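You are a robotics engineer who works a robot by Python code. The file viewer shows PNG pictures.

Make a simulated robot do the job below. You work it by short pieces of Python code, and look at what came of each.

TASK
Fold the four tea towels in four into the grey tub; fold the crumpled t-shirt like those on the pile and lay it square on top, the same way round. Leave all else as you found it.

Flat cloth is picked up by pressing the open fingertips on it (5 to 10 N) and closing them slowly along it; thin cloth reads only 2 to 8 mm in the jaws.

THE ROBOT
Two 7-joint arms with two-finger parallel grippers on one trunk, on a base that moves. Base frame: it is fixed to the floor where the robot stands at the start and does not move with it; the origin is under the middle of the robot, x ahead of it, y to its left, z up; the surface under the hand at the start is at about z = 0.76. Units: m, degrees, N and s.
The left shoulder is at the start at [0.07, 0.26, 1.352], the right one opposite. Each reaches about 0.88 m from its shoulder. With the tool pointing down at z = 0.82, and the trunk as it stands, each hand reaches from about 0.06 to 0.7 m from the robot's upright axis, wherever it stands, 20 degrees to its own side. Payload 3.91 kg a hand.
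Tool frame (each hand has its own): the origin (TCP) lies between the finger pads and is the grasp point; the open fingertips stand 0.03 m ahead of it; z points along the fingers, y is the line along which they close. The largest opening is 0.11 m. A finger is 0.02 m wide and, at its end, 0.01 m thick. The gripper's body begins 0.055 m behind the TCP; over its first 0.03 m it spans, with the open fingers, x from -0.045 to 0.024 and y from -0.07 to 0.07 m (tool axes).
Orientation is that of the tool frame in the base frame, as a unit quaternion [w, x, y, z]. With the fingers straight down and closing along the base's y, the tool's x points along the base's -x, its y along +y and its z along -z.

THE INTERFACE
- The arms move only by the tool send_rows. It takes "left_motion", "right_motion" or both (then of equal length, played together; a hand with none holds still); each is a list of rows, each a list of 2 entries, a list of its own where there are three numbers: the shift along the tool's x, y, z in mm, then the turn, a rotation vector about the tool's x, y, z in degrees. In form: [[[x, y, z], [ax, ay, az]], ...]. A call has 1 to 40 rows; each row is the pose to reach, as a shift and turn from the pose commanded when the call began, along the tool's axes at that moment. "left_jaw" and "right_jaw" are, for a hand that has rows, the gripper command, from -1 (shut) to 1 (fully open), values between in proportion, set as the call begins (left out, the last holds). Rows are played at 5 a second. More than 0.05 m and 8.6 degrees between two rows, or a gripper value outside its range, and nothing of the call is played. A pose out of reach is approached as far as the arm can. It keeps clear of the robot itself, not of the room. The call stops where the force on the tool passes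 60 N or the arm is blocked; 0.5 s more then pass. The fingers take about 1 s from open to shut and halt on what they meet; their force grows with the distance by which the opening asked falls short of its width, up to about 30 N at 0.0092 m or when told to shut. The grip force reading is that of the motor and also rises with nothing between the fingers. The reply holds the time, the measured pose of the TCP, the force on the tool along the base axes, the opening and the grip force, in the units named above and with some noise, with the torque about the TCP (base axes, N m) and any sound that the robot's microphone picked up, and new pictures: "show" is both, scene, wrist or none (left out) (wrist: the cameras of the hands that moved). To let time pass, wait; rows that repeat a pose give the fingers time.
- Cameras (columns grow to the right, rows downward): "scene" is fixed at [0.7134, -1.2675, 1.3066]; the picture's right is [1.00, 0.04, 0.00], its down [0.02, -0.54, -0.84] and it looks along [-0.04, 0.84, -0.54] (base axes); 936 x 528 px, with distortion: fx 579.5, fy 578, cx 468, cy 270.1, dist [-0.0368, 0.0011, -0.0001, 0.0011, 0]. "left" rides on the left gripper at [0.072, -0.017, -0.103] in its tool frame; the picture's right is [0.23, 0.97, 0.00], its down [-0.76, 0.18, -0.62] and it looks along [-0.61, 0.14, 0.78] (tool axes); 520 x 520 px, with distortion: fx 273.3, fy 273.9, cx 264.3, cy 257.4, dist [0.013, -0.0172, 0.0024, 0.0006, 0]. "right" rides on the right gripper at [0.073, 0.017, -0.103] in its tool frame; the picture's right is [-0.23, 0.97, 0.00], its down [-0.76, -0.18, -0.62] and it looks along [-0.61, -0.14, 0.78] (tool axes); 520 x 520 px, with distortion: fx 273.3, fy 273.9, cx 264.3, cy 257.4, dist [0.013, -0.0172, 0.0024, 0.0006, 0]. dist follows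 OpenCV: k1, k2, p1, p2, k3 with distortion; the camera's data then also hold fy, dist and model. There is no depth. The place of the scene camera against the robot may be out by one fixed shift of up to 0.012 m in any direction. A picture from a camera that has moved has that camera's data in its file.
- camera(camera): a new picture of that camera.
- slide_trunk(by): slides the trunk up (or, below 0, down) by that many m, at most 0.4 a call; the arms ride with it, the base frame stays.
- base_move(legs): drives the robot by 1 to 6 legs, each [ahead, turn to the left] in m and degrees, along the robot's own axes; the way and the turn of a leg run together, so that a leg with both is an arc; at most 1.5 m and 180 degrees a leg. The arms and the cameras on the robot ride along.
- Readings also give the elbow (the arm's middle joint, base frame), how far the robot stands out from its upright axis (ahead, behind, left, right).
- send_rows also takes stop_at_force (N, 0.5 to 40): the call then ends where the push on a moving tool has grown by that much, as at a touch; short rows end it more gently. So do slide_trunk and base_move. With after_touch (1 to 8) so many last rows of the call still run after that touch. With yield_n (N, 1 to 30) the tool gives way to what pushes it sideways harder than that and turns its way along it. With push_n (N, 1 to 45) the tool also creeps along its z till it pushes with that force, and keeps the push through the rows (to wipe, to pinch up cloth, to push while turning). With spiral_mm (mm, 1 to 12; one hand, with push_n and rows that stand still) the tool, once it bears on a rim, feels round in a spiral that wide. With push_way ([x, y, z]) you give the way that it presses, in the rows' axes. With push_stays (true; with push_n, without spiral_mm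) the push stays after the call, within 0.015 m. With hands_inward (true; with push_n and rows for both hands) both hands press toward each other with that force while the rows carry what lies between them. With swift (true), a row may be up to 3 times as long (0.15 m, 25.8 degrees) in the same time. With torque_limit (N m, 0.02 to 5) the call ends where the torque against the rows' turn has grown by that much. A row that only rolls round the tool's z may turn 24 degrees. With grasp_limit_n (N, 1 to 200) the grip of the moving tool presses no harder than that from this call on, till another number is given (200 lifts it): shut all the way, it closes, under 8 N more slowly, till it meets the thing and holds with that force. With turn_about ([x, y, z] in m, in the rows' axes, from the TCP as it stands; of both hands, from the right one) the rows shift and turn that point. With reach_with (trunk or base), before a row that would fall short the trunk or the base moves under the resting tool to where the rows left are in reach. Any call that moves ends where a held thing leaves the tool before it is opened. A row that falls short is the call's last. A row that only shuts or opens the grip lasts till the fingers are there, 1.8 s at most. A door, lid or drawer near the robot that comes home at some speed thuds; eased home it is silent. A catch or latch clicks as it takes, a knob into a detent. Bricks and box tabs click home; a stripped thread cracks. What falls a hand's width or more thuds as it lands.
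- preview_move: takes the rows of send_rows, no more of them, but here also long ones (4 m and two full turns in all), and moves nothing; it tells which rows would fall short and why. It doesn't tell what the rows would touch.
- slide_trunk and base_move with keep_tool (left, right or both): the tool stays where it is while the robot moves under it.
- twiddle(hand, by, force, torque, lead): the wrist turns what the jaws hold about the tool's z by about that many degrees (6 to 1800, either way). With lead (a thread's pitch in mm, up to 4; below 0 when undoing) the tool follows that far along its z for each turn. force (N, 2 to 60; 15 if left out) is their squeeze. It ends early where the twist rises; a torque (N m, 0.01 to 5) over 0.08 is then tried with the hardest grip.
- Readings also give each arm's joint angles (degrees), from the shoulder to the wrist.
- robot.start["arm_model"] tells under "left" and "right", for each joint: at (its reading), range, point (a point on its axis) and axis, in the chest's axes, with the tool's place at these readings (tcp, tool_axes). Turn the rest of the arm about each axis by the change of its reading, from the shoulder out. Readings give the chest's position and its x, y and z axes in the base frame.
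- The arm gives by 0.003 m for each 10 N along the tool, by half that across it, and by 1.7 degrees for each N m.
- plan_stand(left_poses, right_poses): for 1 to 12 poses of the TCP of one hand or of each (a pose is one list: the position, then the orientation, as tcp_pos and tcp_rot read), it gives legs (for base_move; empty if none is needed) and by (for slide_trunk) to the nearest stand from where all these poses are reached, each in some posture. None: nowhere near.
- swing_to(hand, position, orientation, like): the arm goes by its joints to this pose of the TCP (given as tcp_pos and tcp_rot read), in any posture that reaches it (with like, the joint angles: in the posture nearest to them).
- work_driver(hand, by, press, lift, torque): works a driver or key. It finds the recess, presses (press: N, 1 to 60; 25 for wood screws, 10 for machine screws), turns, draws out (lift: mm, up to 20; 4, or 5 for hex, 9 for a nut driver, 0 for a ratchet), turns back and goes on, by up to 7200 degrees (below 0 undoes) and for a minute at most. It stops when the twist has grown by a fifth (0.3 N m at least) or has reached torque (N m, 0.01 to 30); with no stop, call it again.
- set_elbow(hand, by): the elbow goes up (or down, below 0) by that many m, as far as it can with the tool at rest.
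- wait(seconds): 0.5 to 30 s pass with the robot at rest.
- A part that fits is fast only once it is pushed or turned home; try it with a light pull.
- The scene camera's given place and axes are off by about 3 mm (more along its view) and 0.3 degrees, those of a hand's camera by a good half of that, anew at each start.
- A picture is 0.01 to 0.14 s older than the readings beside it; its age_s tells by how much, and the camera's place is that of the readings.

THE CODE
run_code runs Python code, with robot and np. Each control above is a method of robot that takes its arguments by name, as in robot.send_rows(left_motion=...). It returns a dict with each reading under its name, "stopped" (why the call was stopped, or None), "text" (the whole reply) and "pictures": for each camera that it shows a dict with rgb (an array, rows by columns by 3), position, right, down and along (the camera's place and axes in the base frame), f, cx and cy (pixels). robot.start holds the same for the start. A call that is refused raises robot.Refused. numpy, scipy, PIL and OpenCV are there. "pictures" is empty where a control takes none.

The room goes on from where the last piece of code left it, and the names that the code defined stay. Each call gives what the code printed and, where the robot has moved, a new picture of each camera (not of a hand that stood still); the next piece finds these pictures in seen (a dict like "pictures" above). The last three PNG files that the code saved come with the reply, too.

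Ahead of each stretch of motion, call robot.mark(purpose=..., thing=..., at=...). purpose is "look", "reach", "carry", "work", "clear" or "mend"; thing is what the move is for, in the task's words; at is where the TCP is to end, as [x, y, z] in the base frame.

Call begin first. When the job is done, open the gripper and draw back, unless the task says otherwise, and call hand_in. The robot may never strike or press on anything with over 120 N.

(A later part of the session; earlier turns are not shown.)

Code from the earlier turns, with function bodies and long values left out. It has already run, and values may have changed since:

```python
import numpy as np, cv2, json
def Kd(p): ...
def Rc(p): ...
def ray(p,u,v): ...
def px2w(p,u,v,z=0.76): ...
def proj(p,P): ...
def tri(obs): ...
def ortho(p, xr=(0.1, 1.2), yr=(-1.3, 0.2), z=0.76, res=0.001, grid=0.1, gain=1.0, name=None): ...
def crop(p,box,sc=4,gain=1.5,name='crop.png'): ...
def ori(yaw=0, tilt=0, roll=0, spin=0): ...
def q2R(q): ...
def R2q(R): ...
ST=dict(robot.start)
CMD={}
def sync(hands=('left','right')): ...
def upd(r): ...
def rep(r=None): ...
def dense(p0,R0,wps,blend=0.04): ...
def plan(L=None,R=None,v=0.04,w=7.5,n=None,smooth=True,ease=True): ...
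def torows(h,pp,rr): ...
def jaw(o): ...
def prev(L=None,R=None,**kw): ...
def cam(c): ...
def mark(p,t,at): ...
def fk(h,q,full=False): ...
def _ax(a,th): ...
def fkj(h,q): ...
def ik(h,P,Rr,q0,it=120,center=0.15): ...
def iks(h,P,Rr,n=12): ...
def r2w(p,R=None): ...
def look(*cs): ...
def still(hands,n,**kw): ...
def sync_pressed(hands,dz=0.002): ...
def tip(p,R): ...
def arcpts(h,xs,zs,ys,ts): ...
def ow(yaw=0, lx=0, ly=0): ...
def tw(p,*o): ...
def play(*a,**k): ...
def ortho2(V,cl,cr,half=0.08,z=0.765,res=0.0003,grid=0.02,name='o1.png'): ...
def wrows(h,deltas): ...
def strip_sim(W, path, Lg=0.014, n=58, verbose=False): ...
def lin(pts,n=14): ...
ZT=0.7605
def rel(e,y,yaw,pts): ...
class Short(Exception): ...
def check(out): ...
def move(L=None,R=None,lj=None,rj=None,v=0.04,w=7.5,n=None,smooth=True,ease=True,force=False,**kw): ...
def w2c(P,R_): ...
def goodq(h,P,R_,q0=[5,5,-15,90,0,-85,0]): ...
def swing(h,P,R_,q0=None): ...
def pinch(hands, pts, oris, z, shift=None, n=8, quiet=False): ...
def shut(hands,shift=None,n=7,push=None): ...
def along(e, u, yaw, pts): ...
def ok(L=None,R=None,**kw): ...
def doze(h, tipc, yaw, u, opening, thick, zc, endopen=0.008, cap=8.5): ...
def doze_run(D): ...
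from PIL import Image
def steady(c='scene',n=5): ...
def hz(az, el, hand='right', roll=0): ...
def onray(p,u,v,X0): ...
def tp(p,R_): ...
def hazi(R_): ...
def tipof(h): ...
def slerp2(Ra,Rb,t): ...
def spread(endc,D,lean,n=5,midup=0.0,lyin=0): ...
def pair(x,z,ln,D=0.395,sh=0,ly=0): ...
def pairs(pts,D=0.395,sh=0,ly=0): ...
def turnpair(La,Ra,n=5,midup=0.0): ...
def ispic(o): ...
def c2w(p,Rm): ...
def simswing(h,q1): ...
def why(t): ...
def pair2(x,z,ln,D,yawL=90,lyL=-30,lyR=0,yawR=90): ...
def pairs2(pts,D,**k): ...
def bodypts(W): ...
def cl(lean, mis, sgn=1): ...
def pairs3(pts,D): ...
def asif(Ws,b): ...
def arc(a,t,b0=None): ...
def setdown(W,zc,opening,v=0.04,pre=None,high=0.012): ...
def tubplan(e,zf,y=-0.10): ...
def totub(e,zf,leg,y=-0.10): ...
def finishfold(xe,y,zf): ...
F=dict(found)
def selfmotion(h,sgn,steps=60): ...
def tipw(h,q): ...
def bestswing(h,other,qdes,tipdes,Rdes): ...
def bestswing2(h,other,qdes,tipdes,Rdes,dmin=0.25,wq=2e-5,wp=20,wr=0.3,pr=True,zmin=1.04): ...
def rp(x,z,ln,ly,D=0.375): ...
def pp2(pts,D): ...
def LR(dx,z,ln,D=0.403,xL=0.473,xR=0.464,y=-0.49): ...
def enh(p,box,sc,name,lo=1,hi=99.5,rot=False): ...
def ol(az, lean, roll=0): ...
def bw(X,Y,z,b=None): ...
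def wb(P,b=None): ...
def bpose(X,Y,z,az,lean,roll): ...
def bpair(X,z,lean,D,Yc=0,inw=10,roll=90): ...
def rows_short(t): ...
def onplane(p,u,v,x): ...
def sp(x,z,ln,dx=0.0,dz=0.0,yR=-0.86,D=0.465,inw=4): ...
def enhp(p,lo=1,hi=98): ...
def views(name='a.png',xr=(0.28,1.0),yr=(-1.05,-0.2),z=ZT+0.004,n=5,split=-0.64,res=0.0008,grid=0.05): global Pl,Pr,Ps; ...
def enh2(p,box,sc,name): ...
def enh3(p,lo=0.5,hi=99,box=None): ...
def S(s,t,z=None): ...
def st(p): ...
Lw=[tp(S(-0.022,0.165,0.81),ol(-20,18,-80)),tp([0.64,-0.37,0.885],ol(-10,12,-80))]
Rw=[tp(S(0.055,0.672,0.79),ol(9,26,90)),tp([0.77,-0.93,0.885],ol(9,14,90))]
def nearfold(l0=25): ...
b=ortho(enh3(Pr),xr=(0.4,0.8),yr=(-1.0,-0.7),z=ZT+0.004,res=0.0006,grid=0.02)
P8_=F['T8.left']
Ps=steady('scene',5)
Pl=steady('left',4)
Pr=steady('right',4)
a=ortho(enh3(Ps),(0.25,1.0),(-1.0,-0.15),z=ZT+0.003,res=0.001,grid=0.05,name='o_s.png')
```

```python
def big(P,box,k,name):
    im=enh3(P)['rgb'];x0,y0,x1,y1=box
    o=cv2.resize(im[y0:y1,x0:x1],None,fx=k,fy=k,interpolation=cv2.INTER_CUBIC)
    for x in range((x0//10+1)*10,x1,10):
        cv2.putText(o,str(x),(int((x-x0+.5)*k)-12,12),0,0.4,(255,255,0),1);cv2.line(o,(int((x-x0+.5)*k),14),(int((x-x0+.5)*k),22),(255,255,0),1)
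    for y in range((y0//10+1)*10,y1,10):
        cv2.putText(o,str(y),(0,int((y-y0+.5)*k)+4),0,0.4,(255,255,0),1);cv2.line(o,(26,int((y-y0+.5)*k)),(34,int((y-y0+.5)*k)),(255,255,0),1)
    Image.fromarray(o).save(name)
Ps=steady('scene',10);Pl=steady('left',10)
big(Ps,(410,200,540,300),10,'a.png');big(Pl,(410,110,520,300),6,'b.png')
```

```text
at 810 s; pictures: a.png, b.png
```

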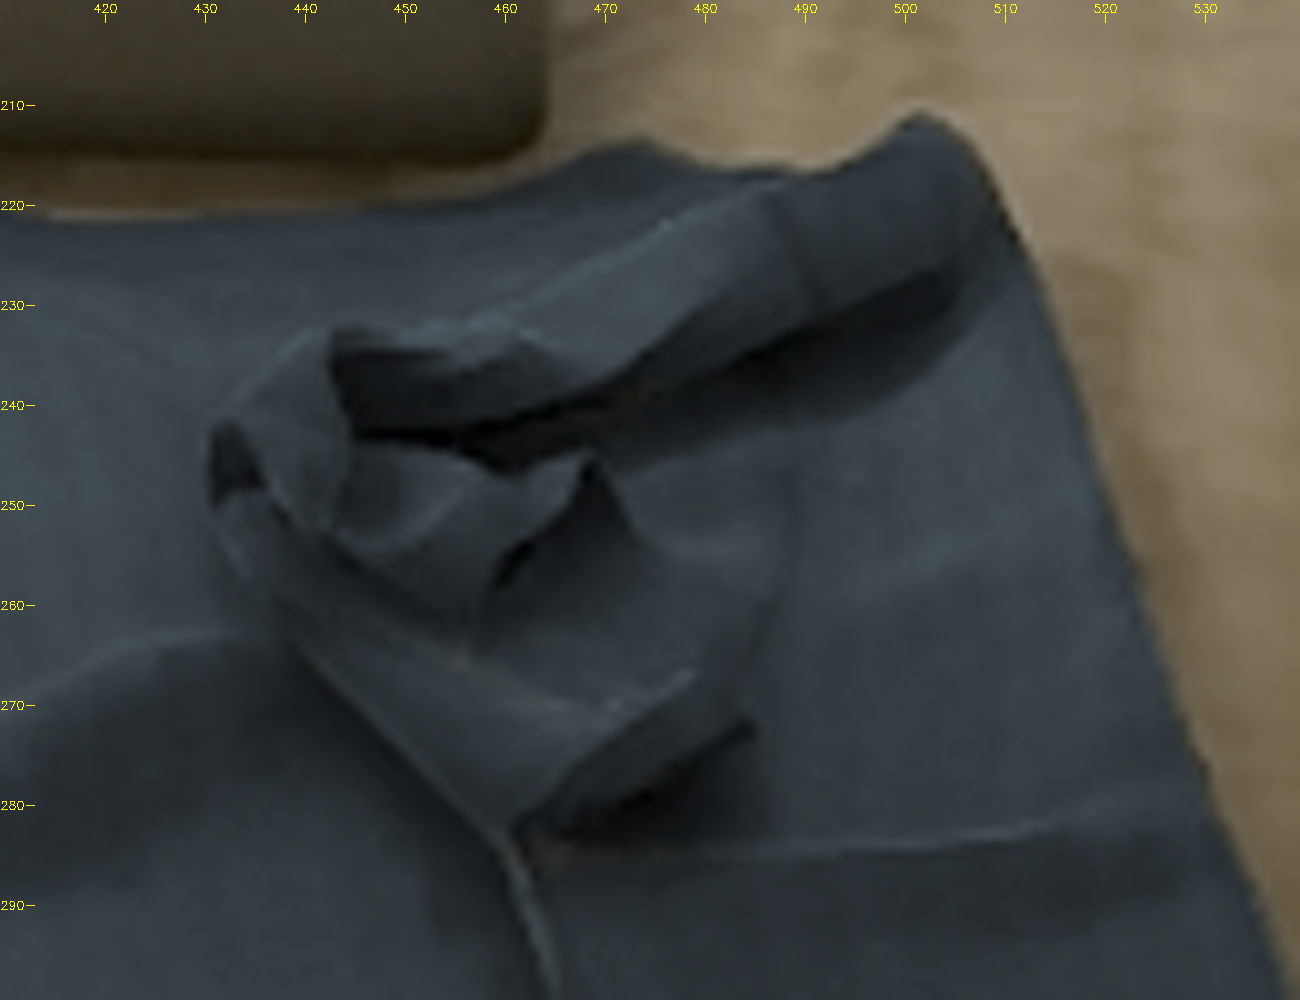

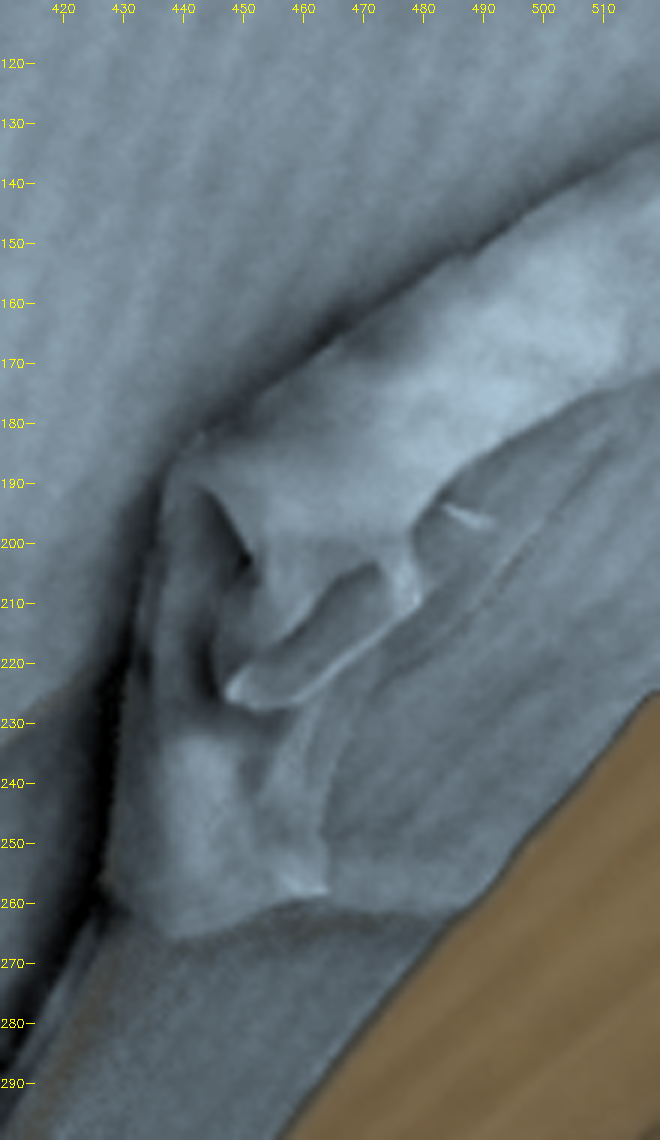

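```python
A=[(468.5,245.5),(443,233),(432,242),(461,232),(485,272),(461,282),(444,244),(458,259)]
B=[(447.5,225),(479,209),(442,190),(452,202),(463,258),(437,264),(472,204),(455,215),(476,200)]
for a in A:
    for b in B:
        r=tri([(Ps,*a),(Pl,*b)])
        X=r[0] if isinstance(r,tuple) else r
        e=np.linalg.norm(proj(Ps,np.array([X]))[0]-a)+np.linalg.norm(proj(Pl,np.array([X]))[0]-b)
        if e<6: print(a,b,np.round(X,3),round(e,1),st(X))
```

```text
(443, 233) (479, 209) [ 0.631 -0.389  0.811] 2.4 [-0.012  0.146]
(443, 233) (476, 200) [ 0.629 -0.382  0.806] 5.8 [-0.013  0.138]
(432, 242) (447.5, 225) [ 0.613 -0.414  0.807] 3.6 [-0.033  0.168]
(432, 242) (452, 202) [ 0.611 -0.393  0.795] 2.3 [-0.032  0.146]
(432, 242) (455, 215) [ 0.614 -0.404  0.803] 1.2 [-0.031  0.157]
(485, 272) (479, 209) [ 0.708 -0.419  0.755] 4.1 [0.06  0.187]
(485, 272) (463, 258) [ 0.706 -0.478  0.789] 2.6 [0.048 0.245]
(485, 272) (472, 204) [ 0.705 -0.416  0.749] 2.2 [0.058 0.184]
(485, 272) (476, 200) [ 0.706 -0.41   0.747] 0.5 [0.059 0.179]
(461, 282) (442, 190) [ 0.665 -0.411  0.726] 2.1 [0.018 0.173]
(461, 282) (437, 264) [ 0.67  -0.494  0.784] 3.9 [0.01  0.256]
(444, 244) (463, 258) [ 0.639 -0.446  0.825] 3.0 [-0.012  0.203]
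(444, 244) (472, 204) [ 0.635 -0.393  0.795] 3.7 [-0.009  0.15 ]
(458, 259) (455, 215) [ 0.657 -0.419  0.776] 4.8 [0.009 0.179]
at 810 s; pictures: none, as the robot has not moved
```

```python
sync()
W=[tp([0.52,-0.39,0.89],ol(5,6,-90)),tp([0.635,-0.425,0.865],ol(0,8,-90))]
o,t=ok(L=W+[tp([0.66,-0.42,0.78],ol(0,8,-90)),tp([0.70,-0.48,0.78],ol(0,10,-90)),tp(S(-0.11,0.176,0.79),ol(0,0,-90))]);print(rows_short(t))
mark('reach','t-shirt sleeve',W[-1][0])
r=move(L=W,lj=jaw(0.06),quiet=True)
Pl2=steady('left',8);Ps2=steady('scene',3)
big(Pl2,(130,40,430,310),4,'b.png')
ortho(enh3(Pl2),(0.52,0.80),(-0.56,-0.24),z=0.79,res=0.0004,grid=0.02,name='a.png');print(tipof('left'))
```

```text
OK
[ 0.635 -0.425  0.865]
at 812 s; pictures: scene, left, b.png, a.png
```

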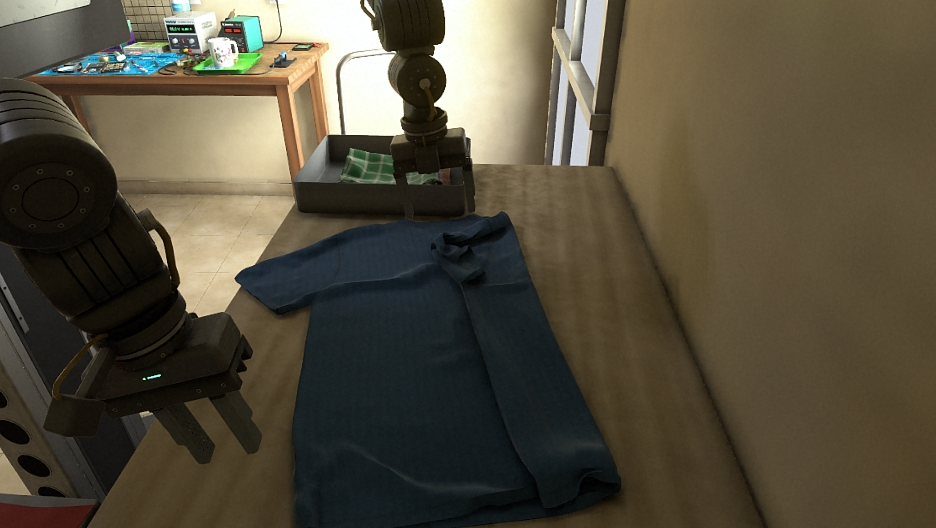

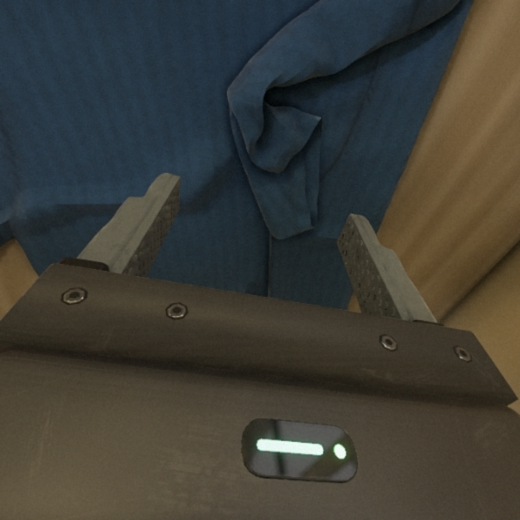

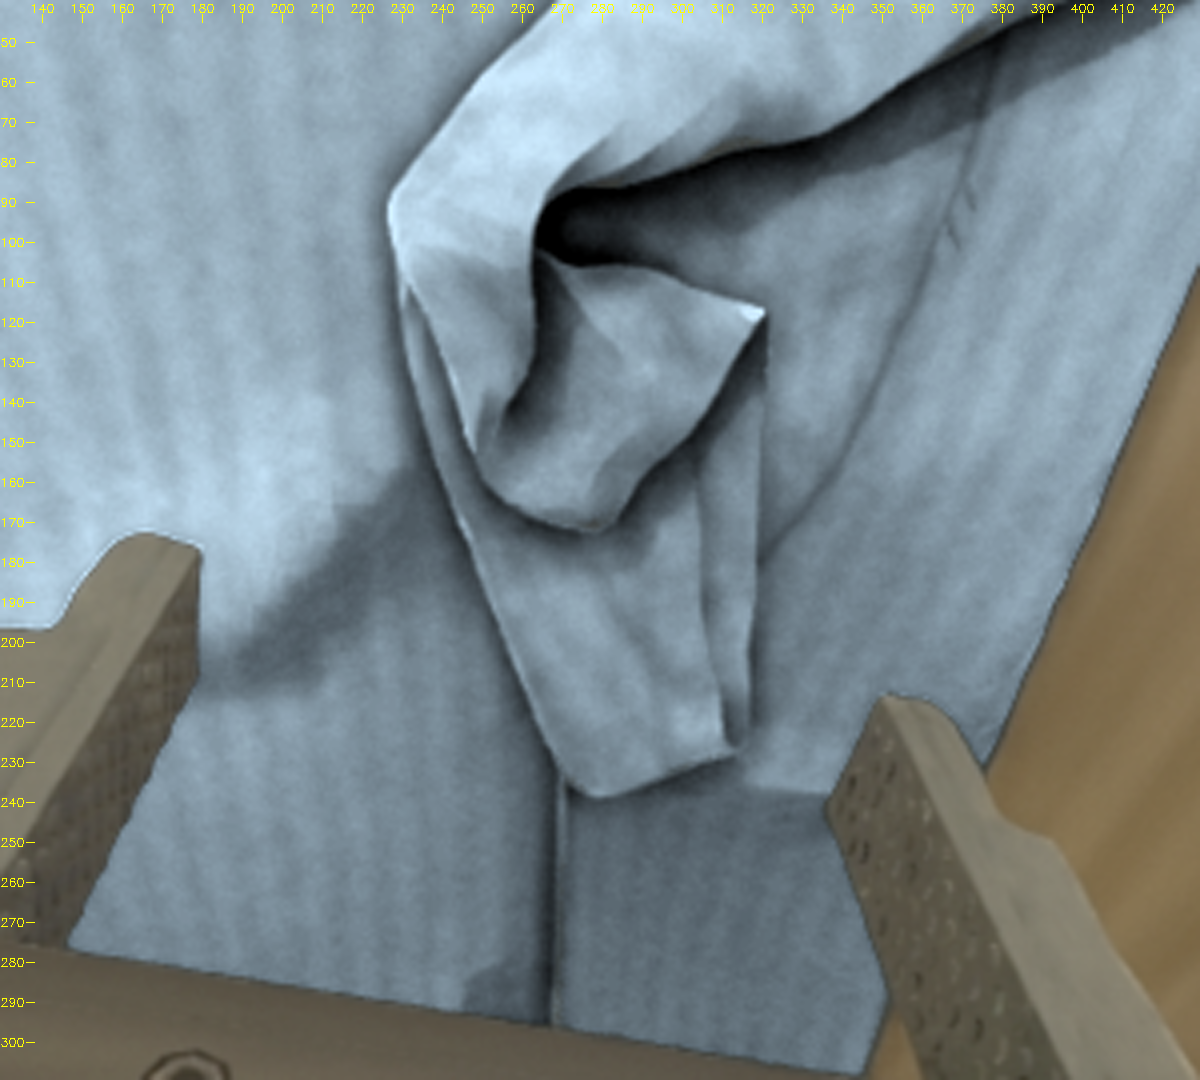

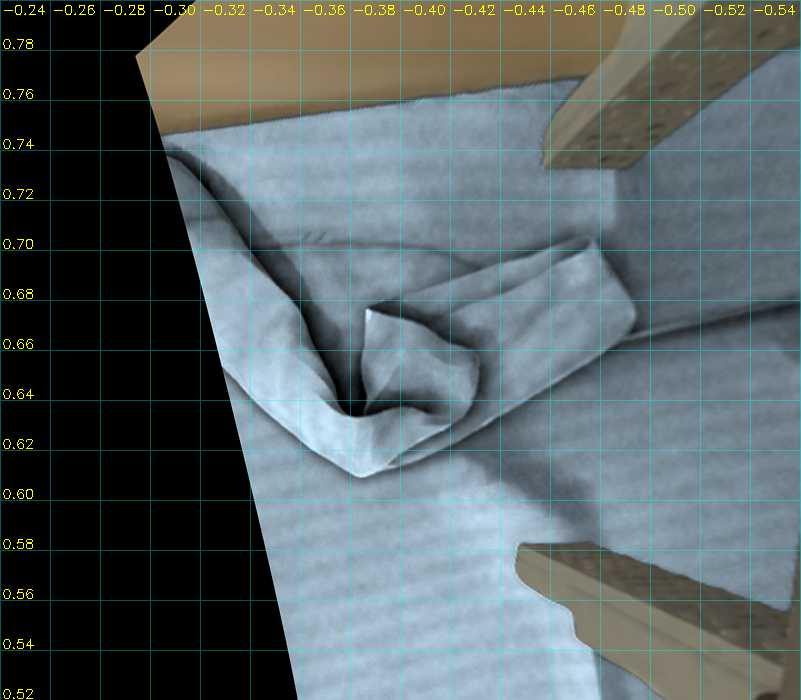

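```python
for a,b in [((468.5,245.5),(321,117)),((458,261),(280,171)),((457,259),(283,169)),((485,272),(316,227)),((480,266),(311,227)),((461,282),(278,238)),((432,242),(228,90)),((443,233),(264,93)),((441,252),(250,155)),((444,244),(264,102))]:
    X,e=tri([(Ps,*a),(Pl2,*b)]);print(a,b,X.round(3),e)
for a,b in [((447.5,225),(250,152)),((455,215),(250,152)),((463,258),(313,228)),((437,264),(278,238)),((479,209),(264,93)),((442,190),(228,90))]:
    X,e=tri([(Pl,*a),(Pl2,*b)]);print(a,b,X.round(3),e)
```

```text
(468.5, 245.5) (321, 117) [ 0.677 -0.387  0.787] [0.0009, 0.0009]
(458, 261) (280, 171) [ 0.66  -0.432  0.783] [0.0001, 0.0001]
(457, 259) (283, 169) [ 0.66  -0.43   0.785] [0.0017, 0.0017]
(485, 272) (316, 227) [ 0.706 -0.476  0.79 ] [0.0002, 0.0002]
(480, 266) (311, 227) [ 0.698 -0.472  0.798] [0.0005, 0.0005]
(461, 282) (278, 238) [ 0.672 -0.497  0.785] [0.0035, 0.0035]
(432, 242) (228, 90) [ 0.611 -0.383  0.79 ] [0.0005, 0.0005]
(443, 233) (264, 93) [ 0.631 -0.378  0.806] [0.0001, 0.0001]
(441, 252) (250, 155) [ 0.631 -0.421  0.793] [0.0008, 0.0008]
(444, 244) (264, 102) [ 0.634 -0.386  0.789] [0.0012, 0.0012]
(447.5, 225) (250, 152) [ 0.631 -0.422  0.791] [0.0026, 0.0026]
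(455, 215) (250, 152) [ 0.632 -0.415  0.791] [0.004, 0.004]
(463, 258) (313, 228) [ 0.705 -0.479  0.788] [0.0001, 0.0001]
(437, 264) (278, 238) [ 0.676 -0.496  0.783] [0.0011, 0.0011]
(479, 209) (264, 93) [ 0.628 -0.383  0.812] [0.0059, 0.0059]
(442, 190) (228, 90) [ 0.611 -0.388  0.774] [0.002, 0.002]
at 812 s; pictures: none, as the robot has not moved
```

```python
R_=ow(-90-12,3,0)
W=[tp([0.662,-0.421,0.81],R_),tp([0.662,-0.421,0.777],R_)]
mark('reach','t-shirt sleeve',W[-1][0])
r=move(L=W,lj=jaw(0.036),v=0.025,quiet=True);print(r['left_contact_force'],r['left_opening'])
Pl3=steady('left',4);big(Pl3,(130,40,430,310),4,'b.png')
Ps3=steady('scene',4);big(Ps3,(410,200,540,300),8,'a.png')
```

```text
[-0.2, 0.6, -0.4] 0.0
at 814 s; pictures: scene, left, b.png, a.png
```

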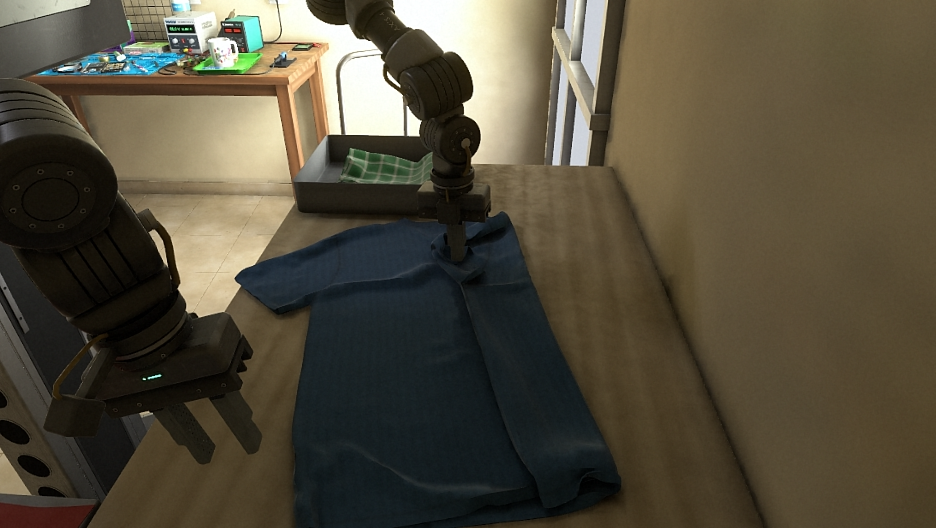

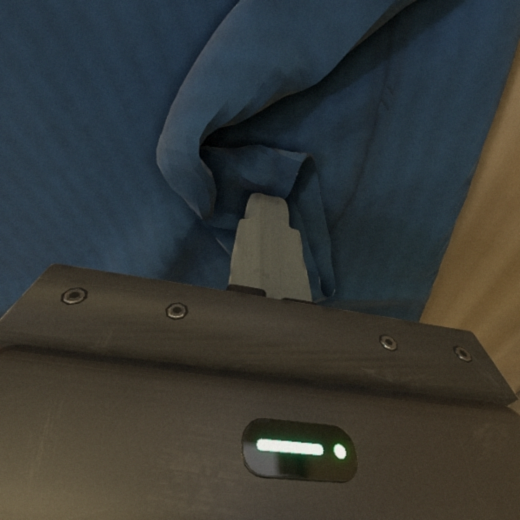

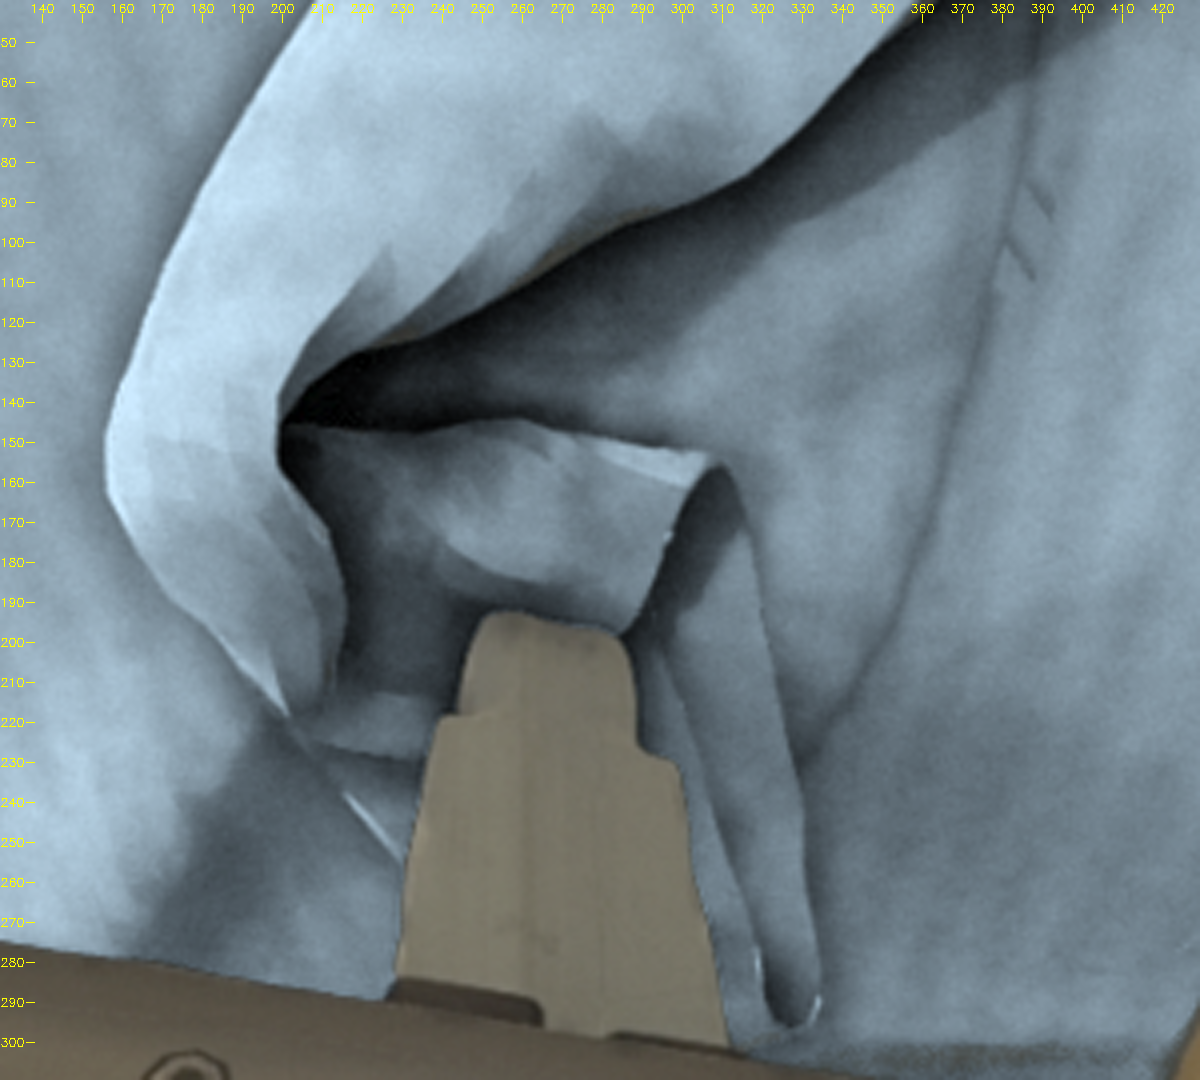

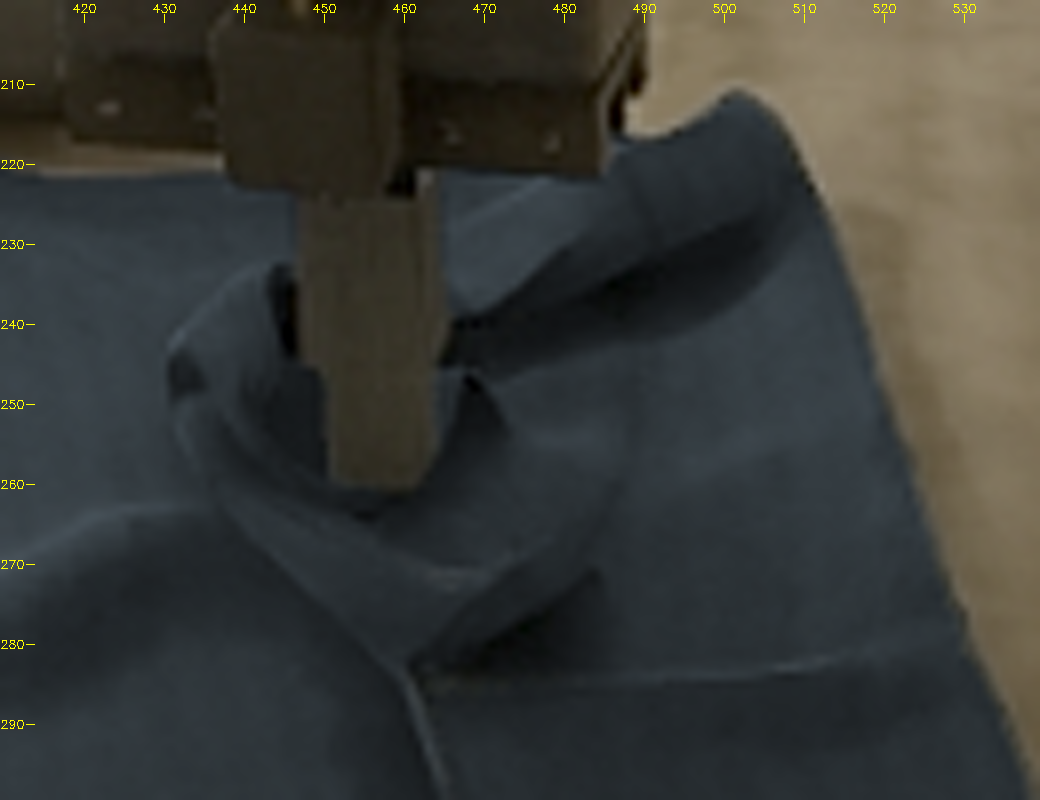

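```python
W=[tp([0.662,-0.421,0.797],R_)]
mark('mend','t-shirt sleeve',tip([0.662,-0.421,0.775],R_))
r=move(L=W,lj=0.034,v=0.007,quiet=True)
r=move(L=[tp([0.662,-0.419,0.775],R_)],v=0.012,quiet=True);print(r['left_contact_force'],r['left_opening'])
Pl3=steady('left',4);big(Pl3,(130,40,430,310),4,'b.png')
Ps3=steady('scene',4);big(Ps3,(410,200,540,300),8,'a.png')
```

```text
[-0.3, 0.6, -0.5] 0.034
at 817 s; pictures: scene, left, b.png, a.png
```

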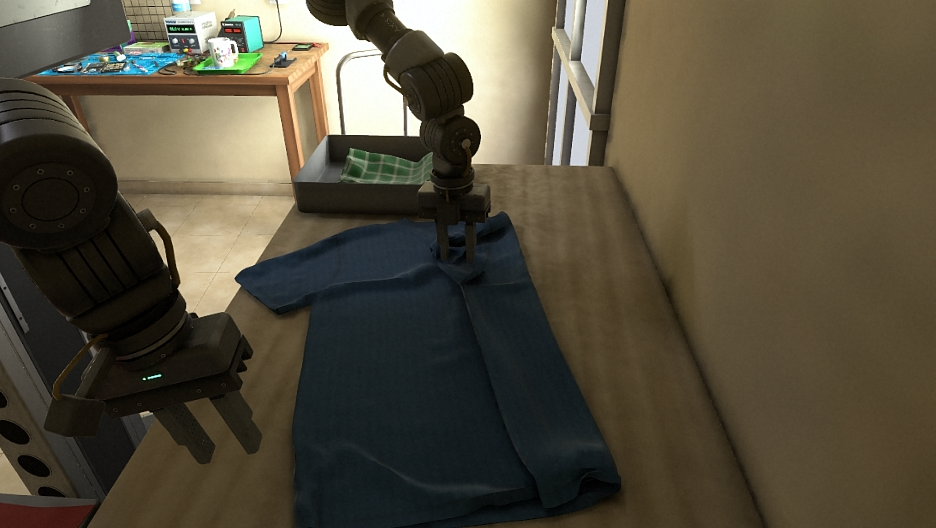

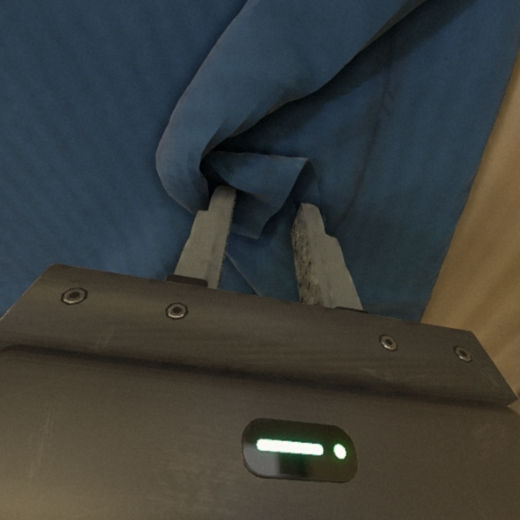

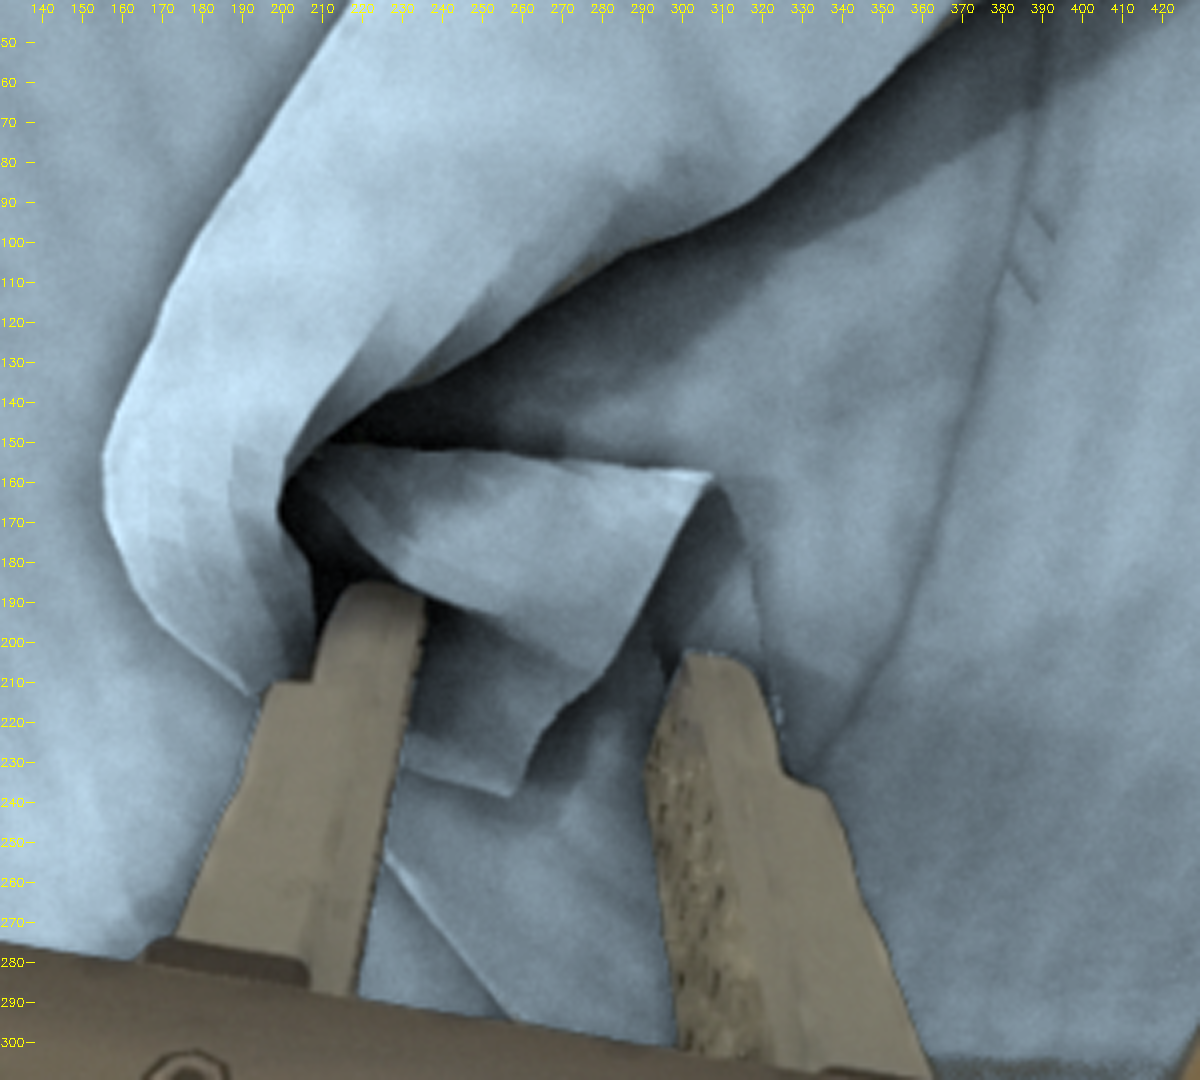

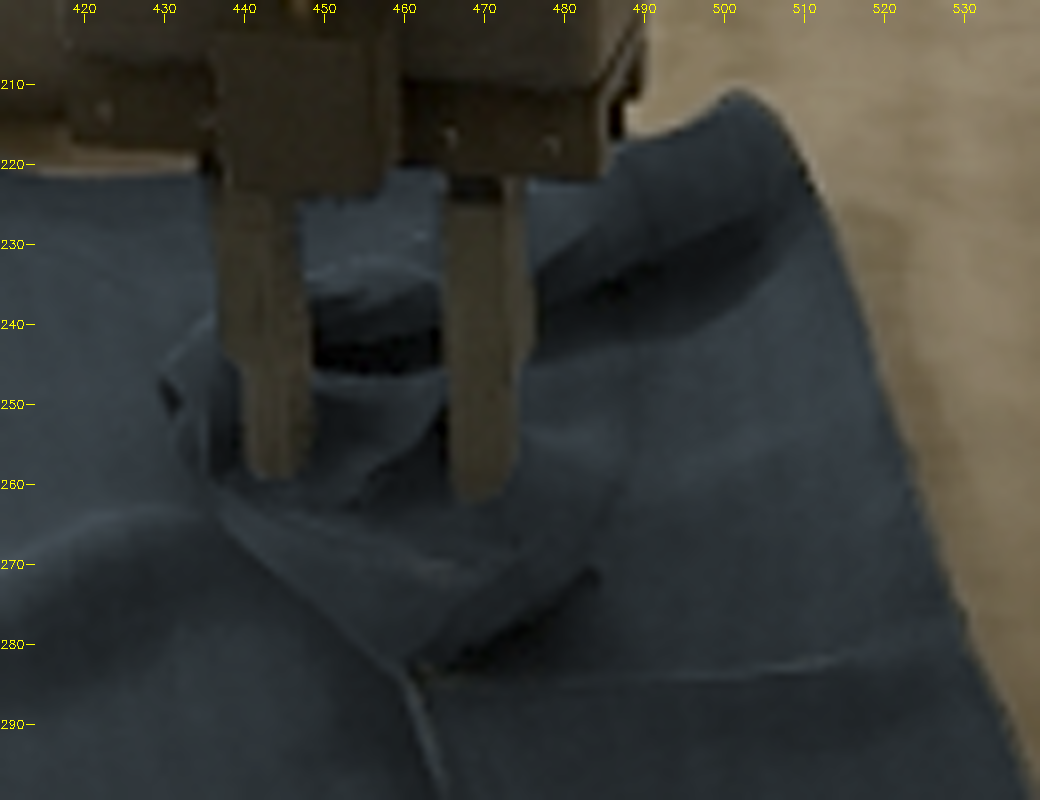

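```python
u=np.array([-np.cos(np.radians(-12)),-np.sin(np.radians(-12)),0])
mark('work','t-shirt sleeve',CMD['left'][0]+u*0.01)
shut(['left'],[u*0.011],n=7)
W=[tp([0.645,-0.42,0.80],R_),tp([0.615,-0.425,0.822],ow(-95,0,0))]
mark('work','t-shirt sleeve',W[-1][0])
r=move(L=W,lj=0,v=0.018,quiet=True);print(r['left_contact_force'],r['left_opening'])
Pl3=steady('left',4);big(Pl3,(130,40,430,310),4,'b.png')
Ps3=steady('scene',4);big(Ps3,(380,190,540,300),7,'a.png')
```

```text
shut {'left': (0.0029, 9.1, -0.4)}
[-0.3, 0.5, -0.9] 0.0029
at 821 s; pictures: scene, left, b.png, a.png
```

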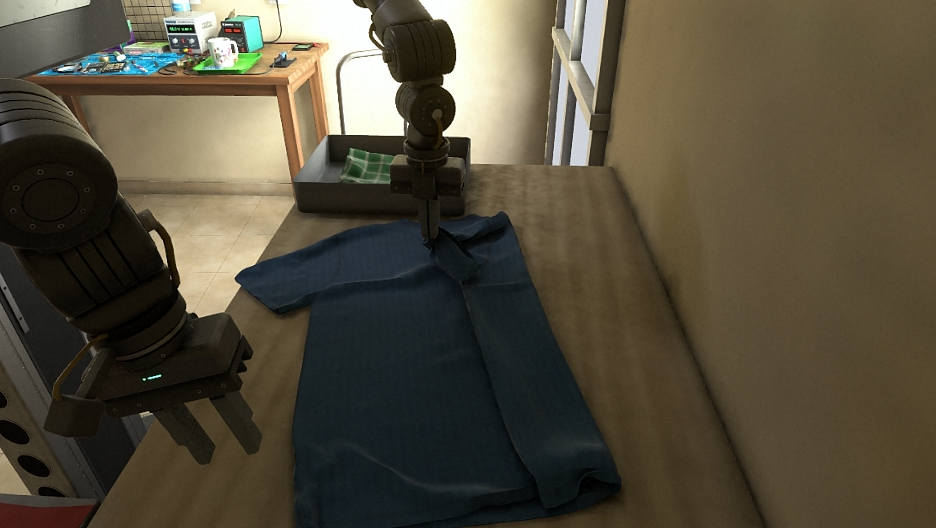

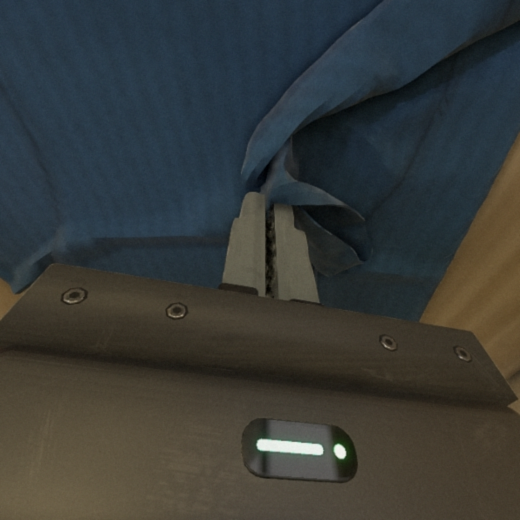

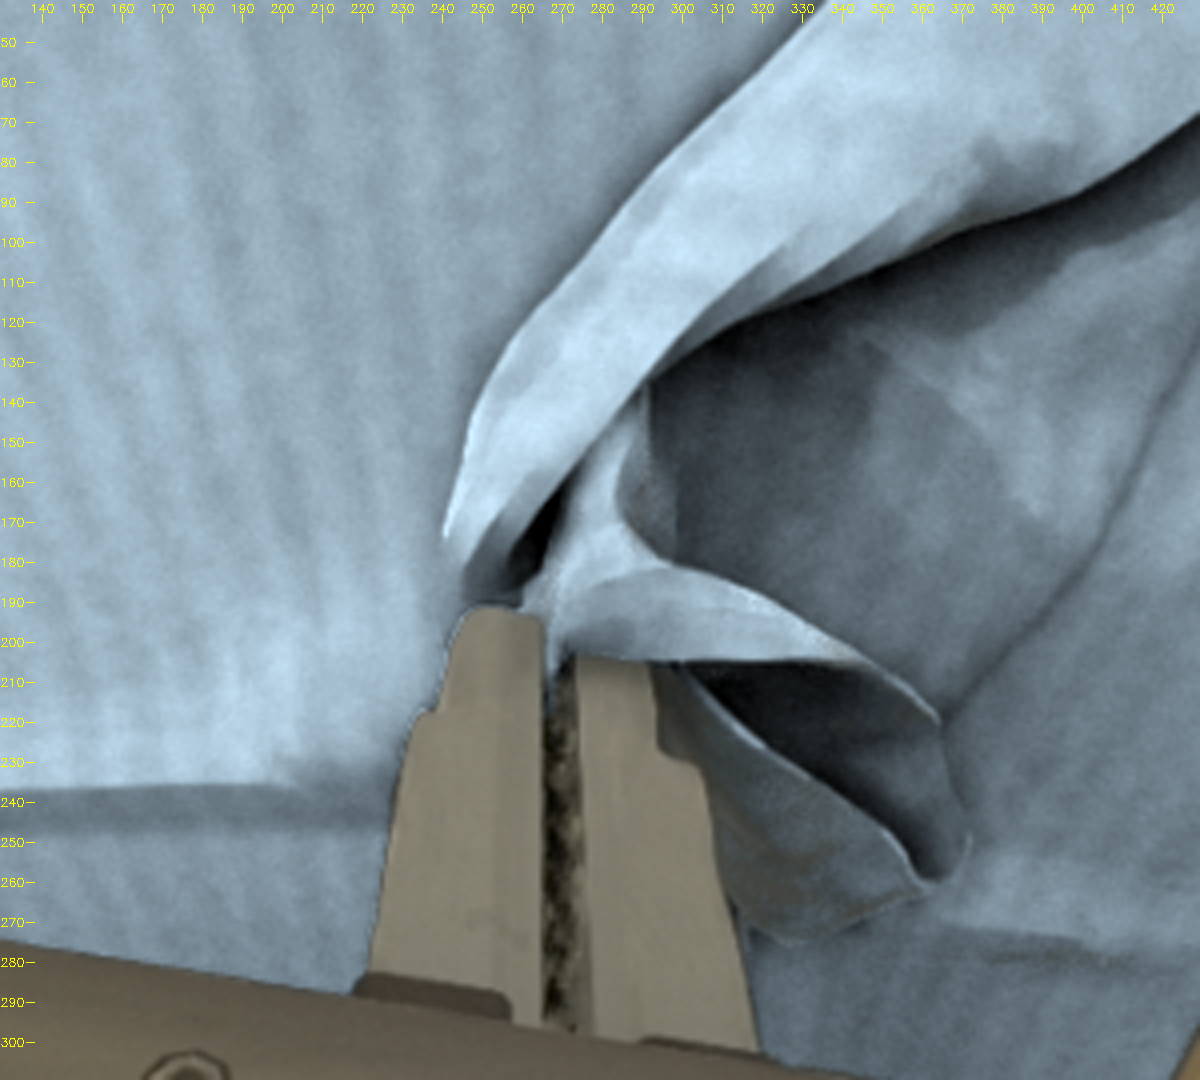

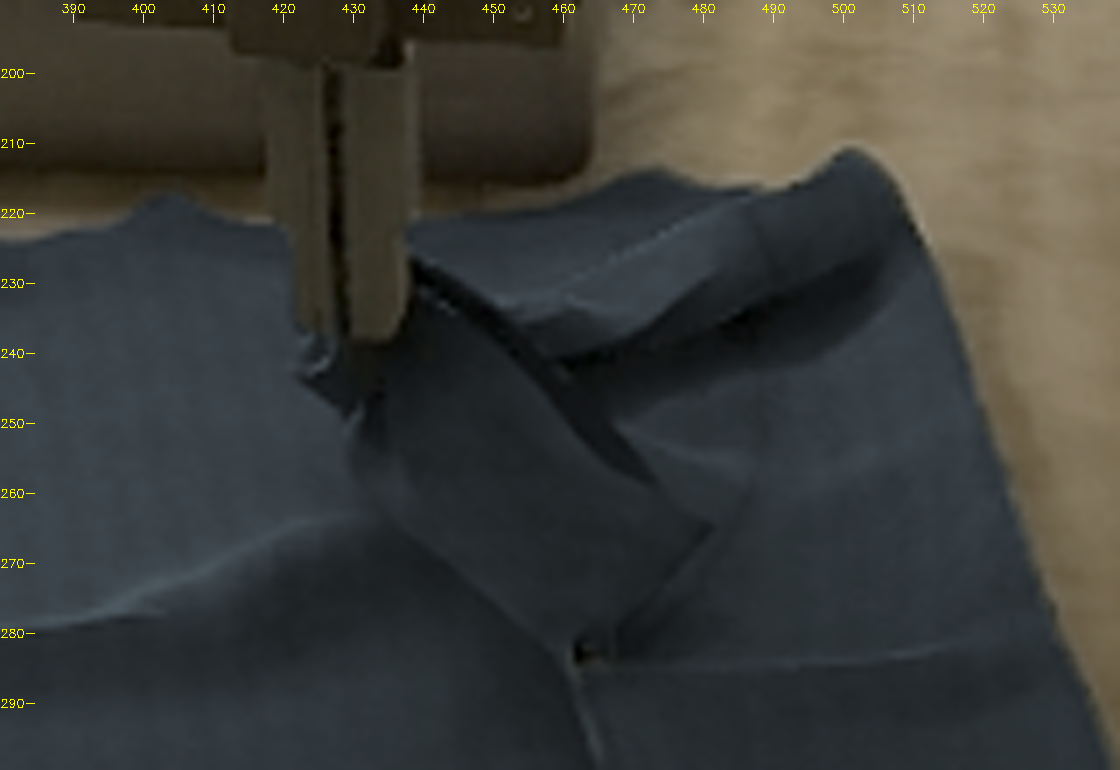

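```python
W=[tp(S(-0.06,0.182,0.818),ow(-85,0,0)),tp(S(-0.085,0.185,0.79),ow(-70,0,0))]
print(W[-1][0])
mark('work','t-shirt sleeve',W[-1][0])
r=move(L=W,lj=0,v=0.018,quiet=True);print(r['left_contact_force'],r['left_opening'])
Pl3=steady('left',4);big(Pl3,(130,10,520,310),3,'b.png')
Ps3=steady('scene',4);big(Ps3,(360,190,540,320),7,'a.png')
```

```text
[ 0.56467144 -0.43971011  0.82      ]
[0.0, 0.4, -0.7] 0.0029
at 823 s; pictures: scene, left, b.png, a.png
```

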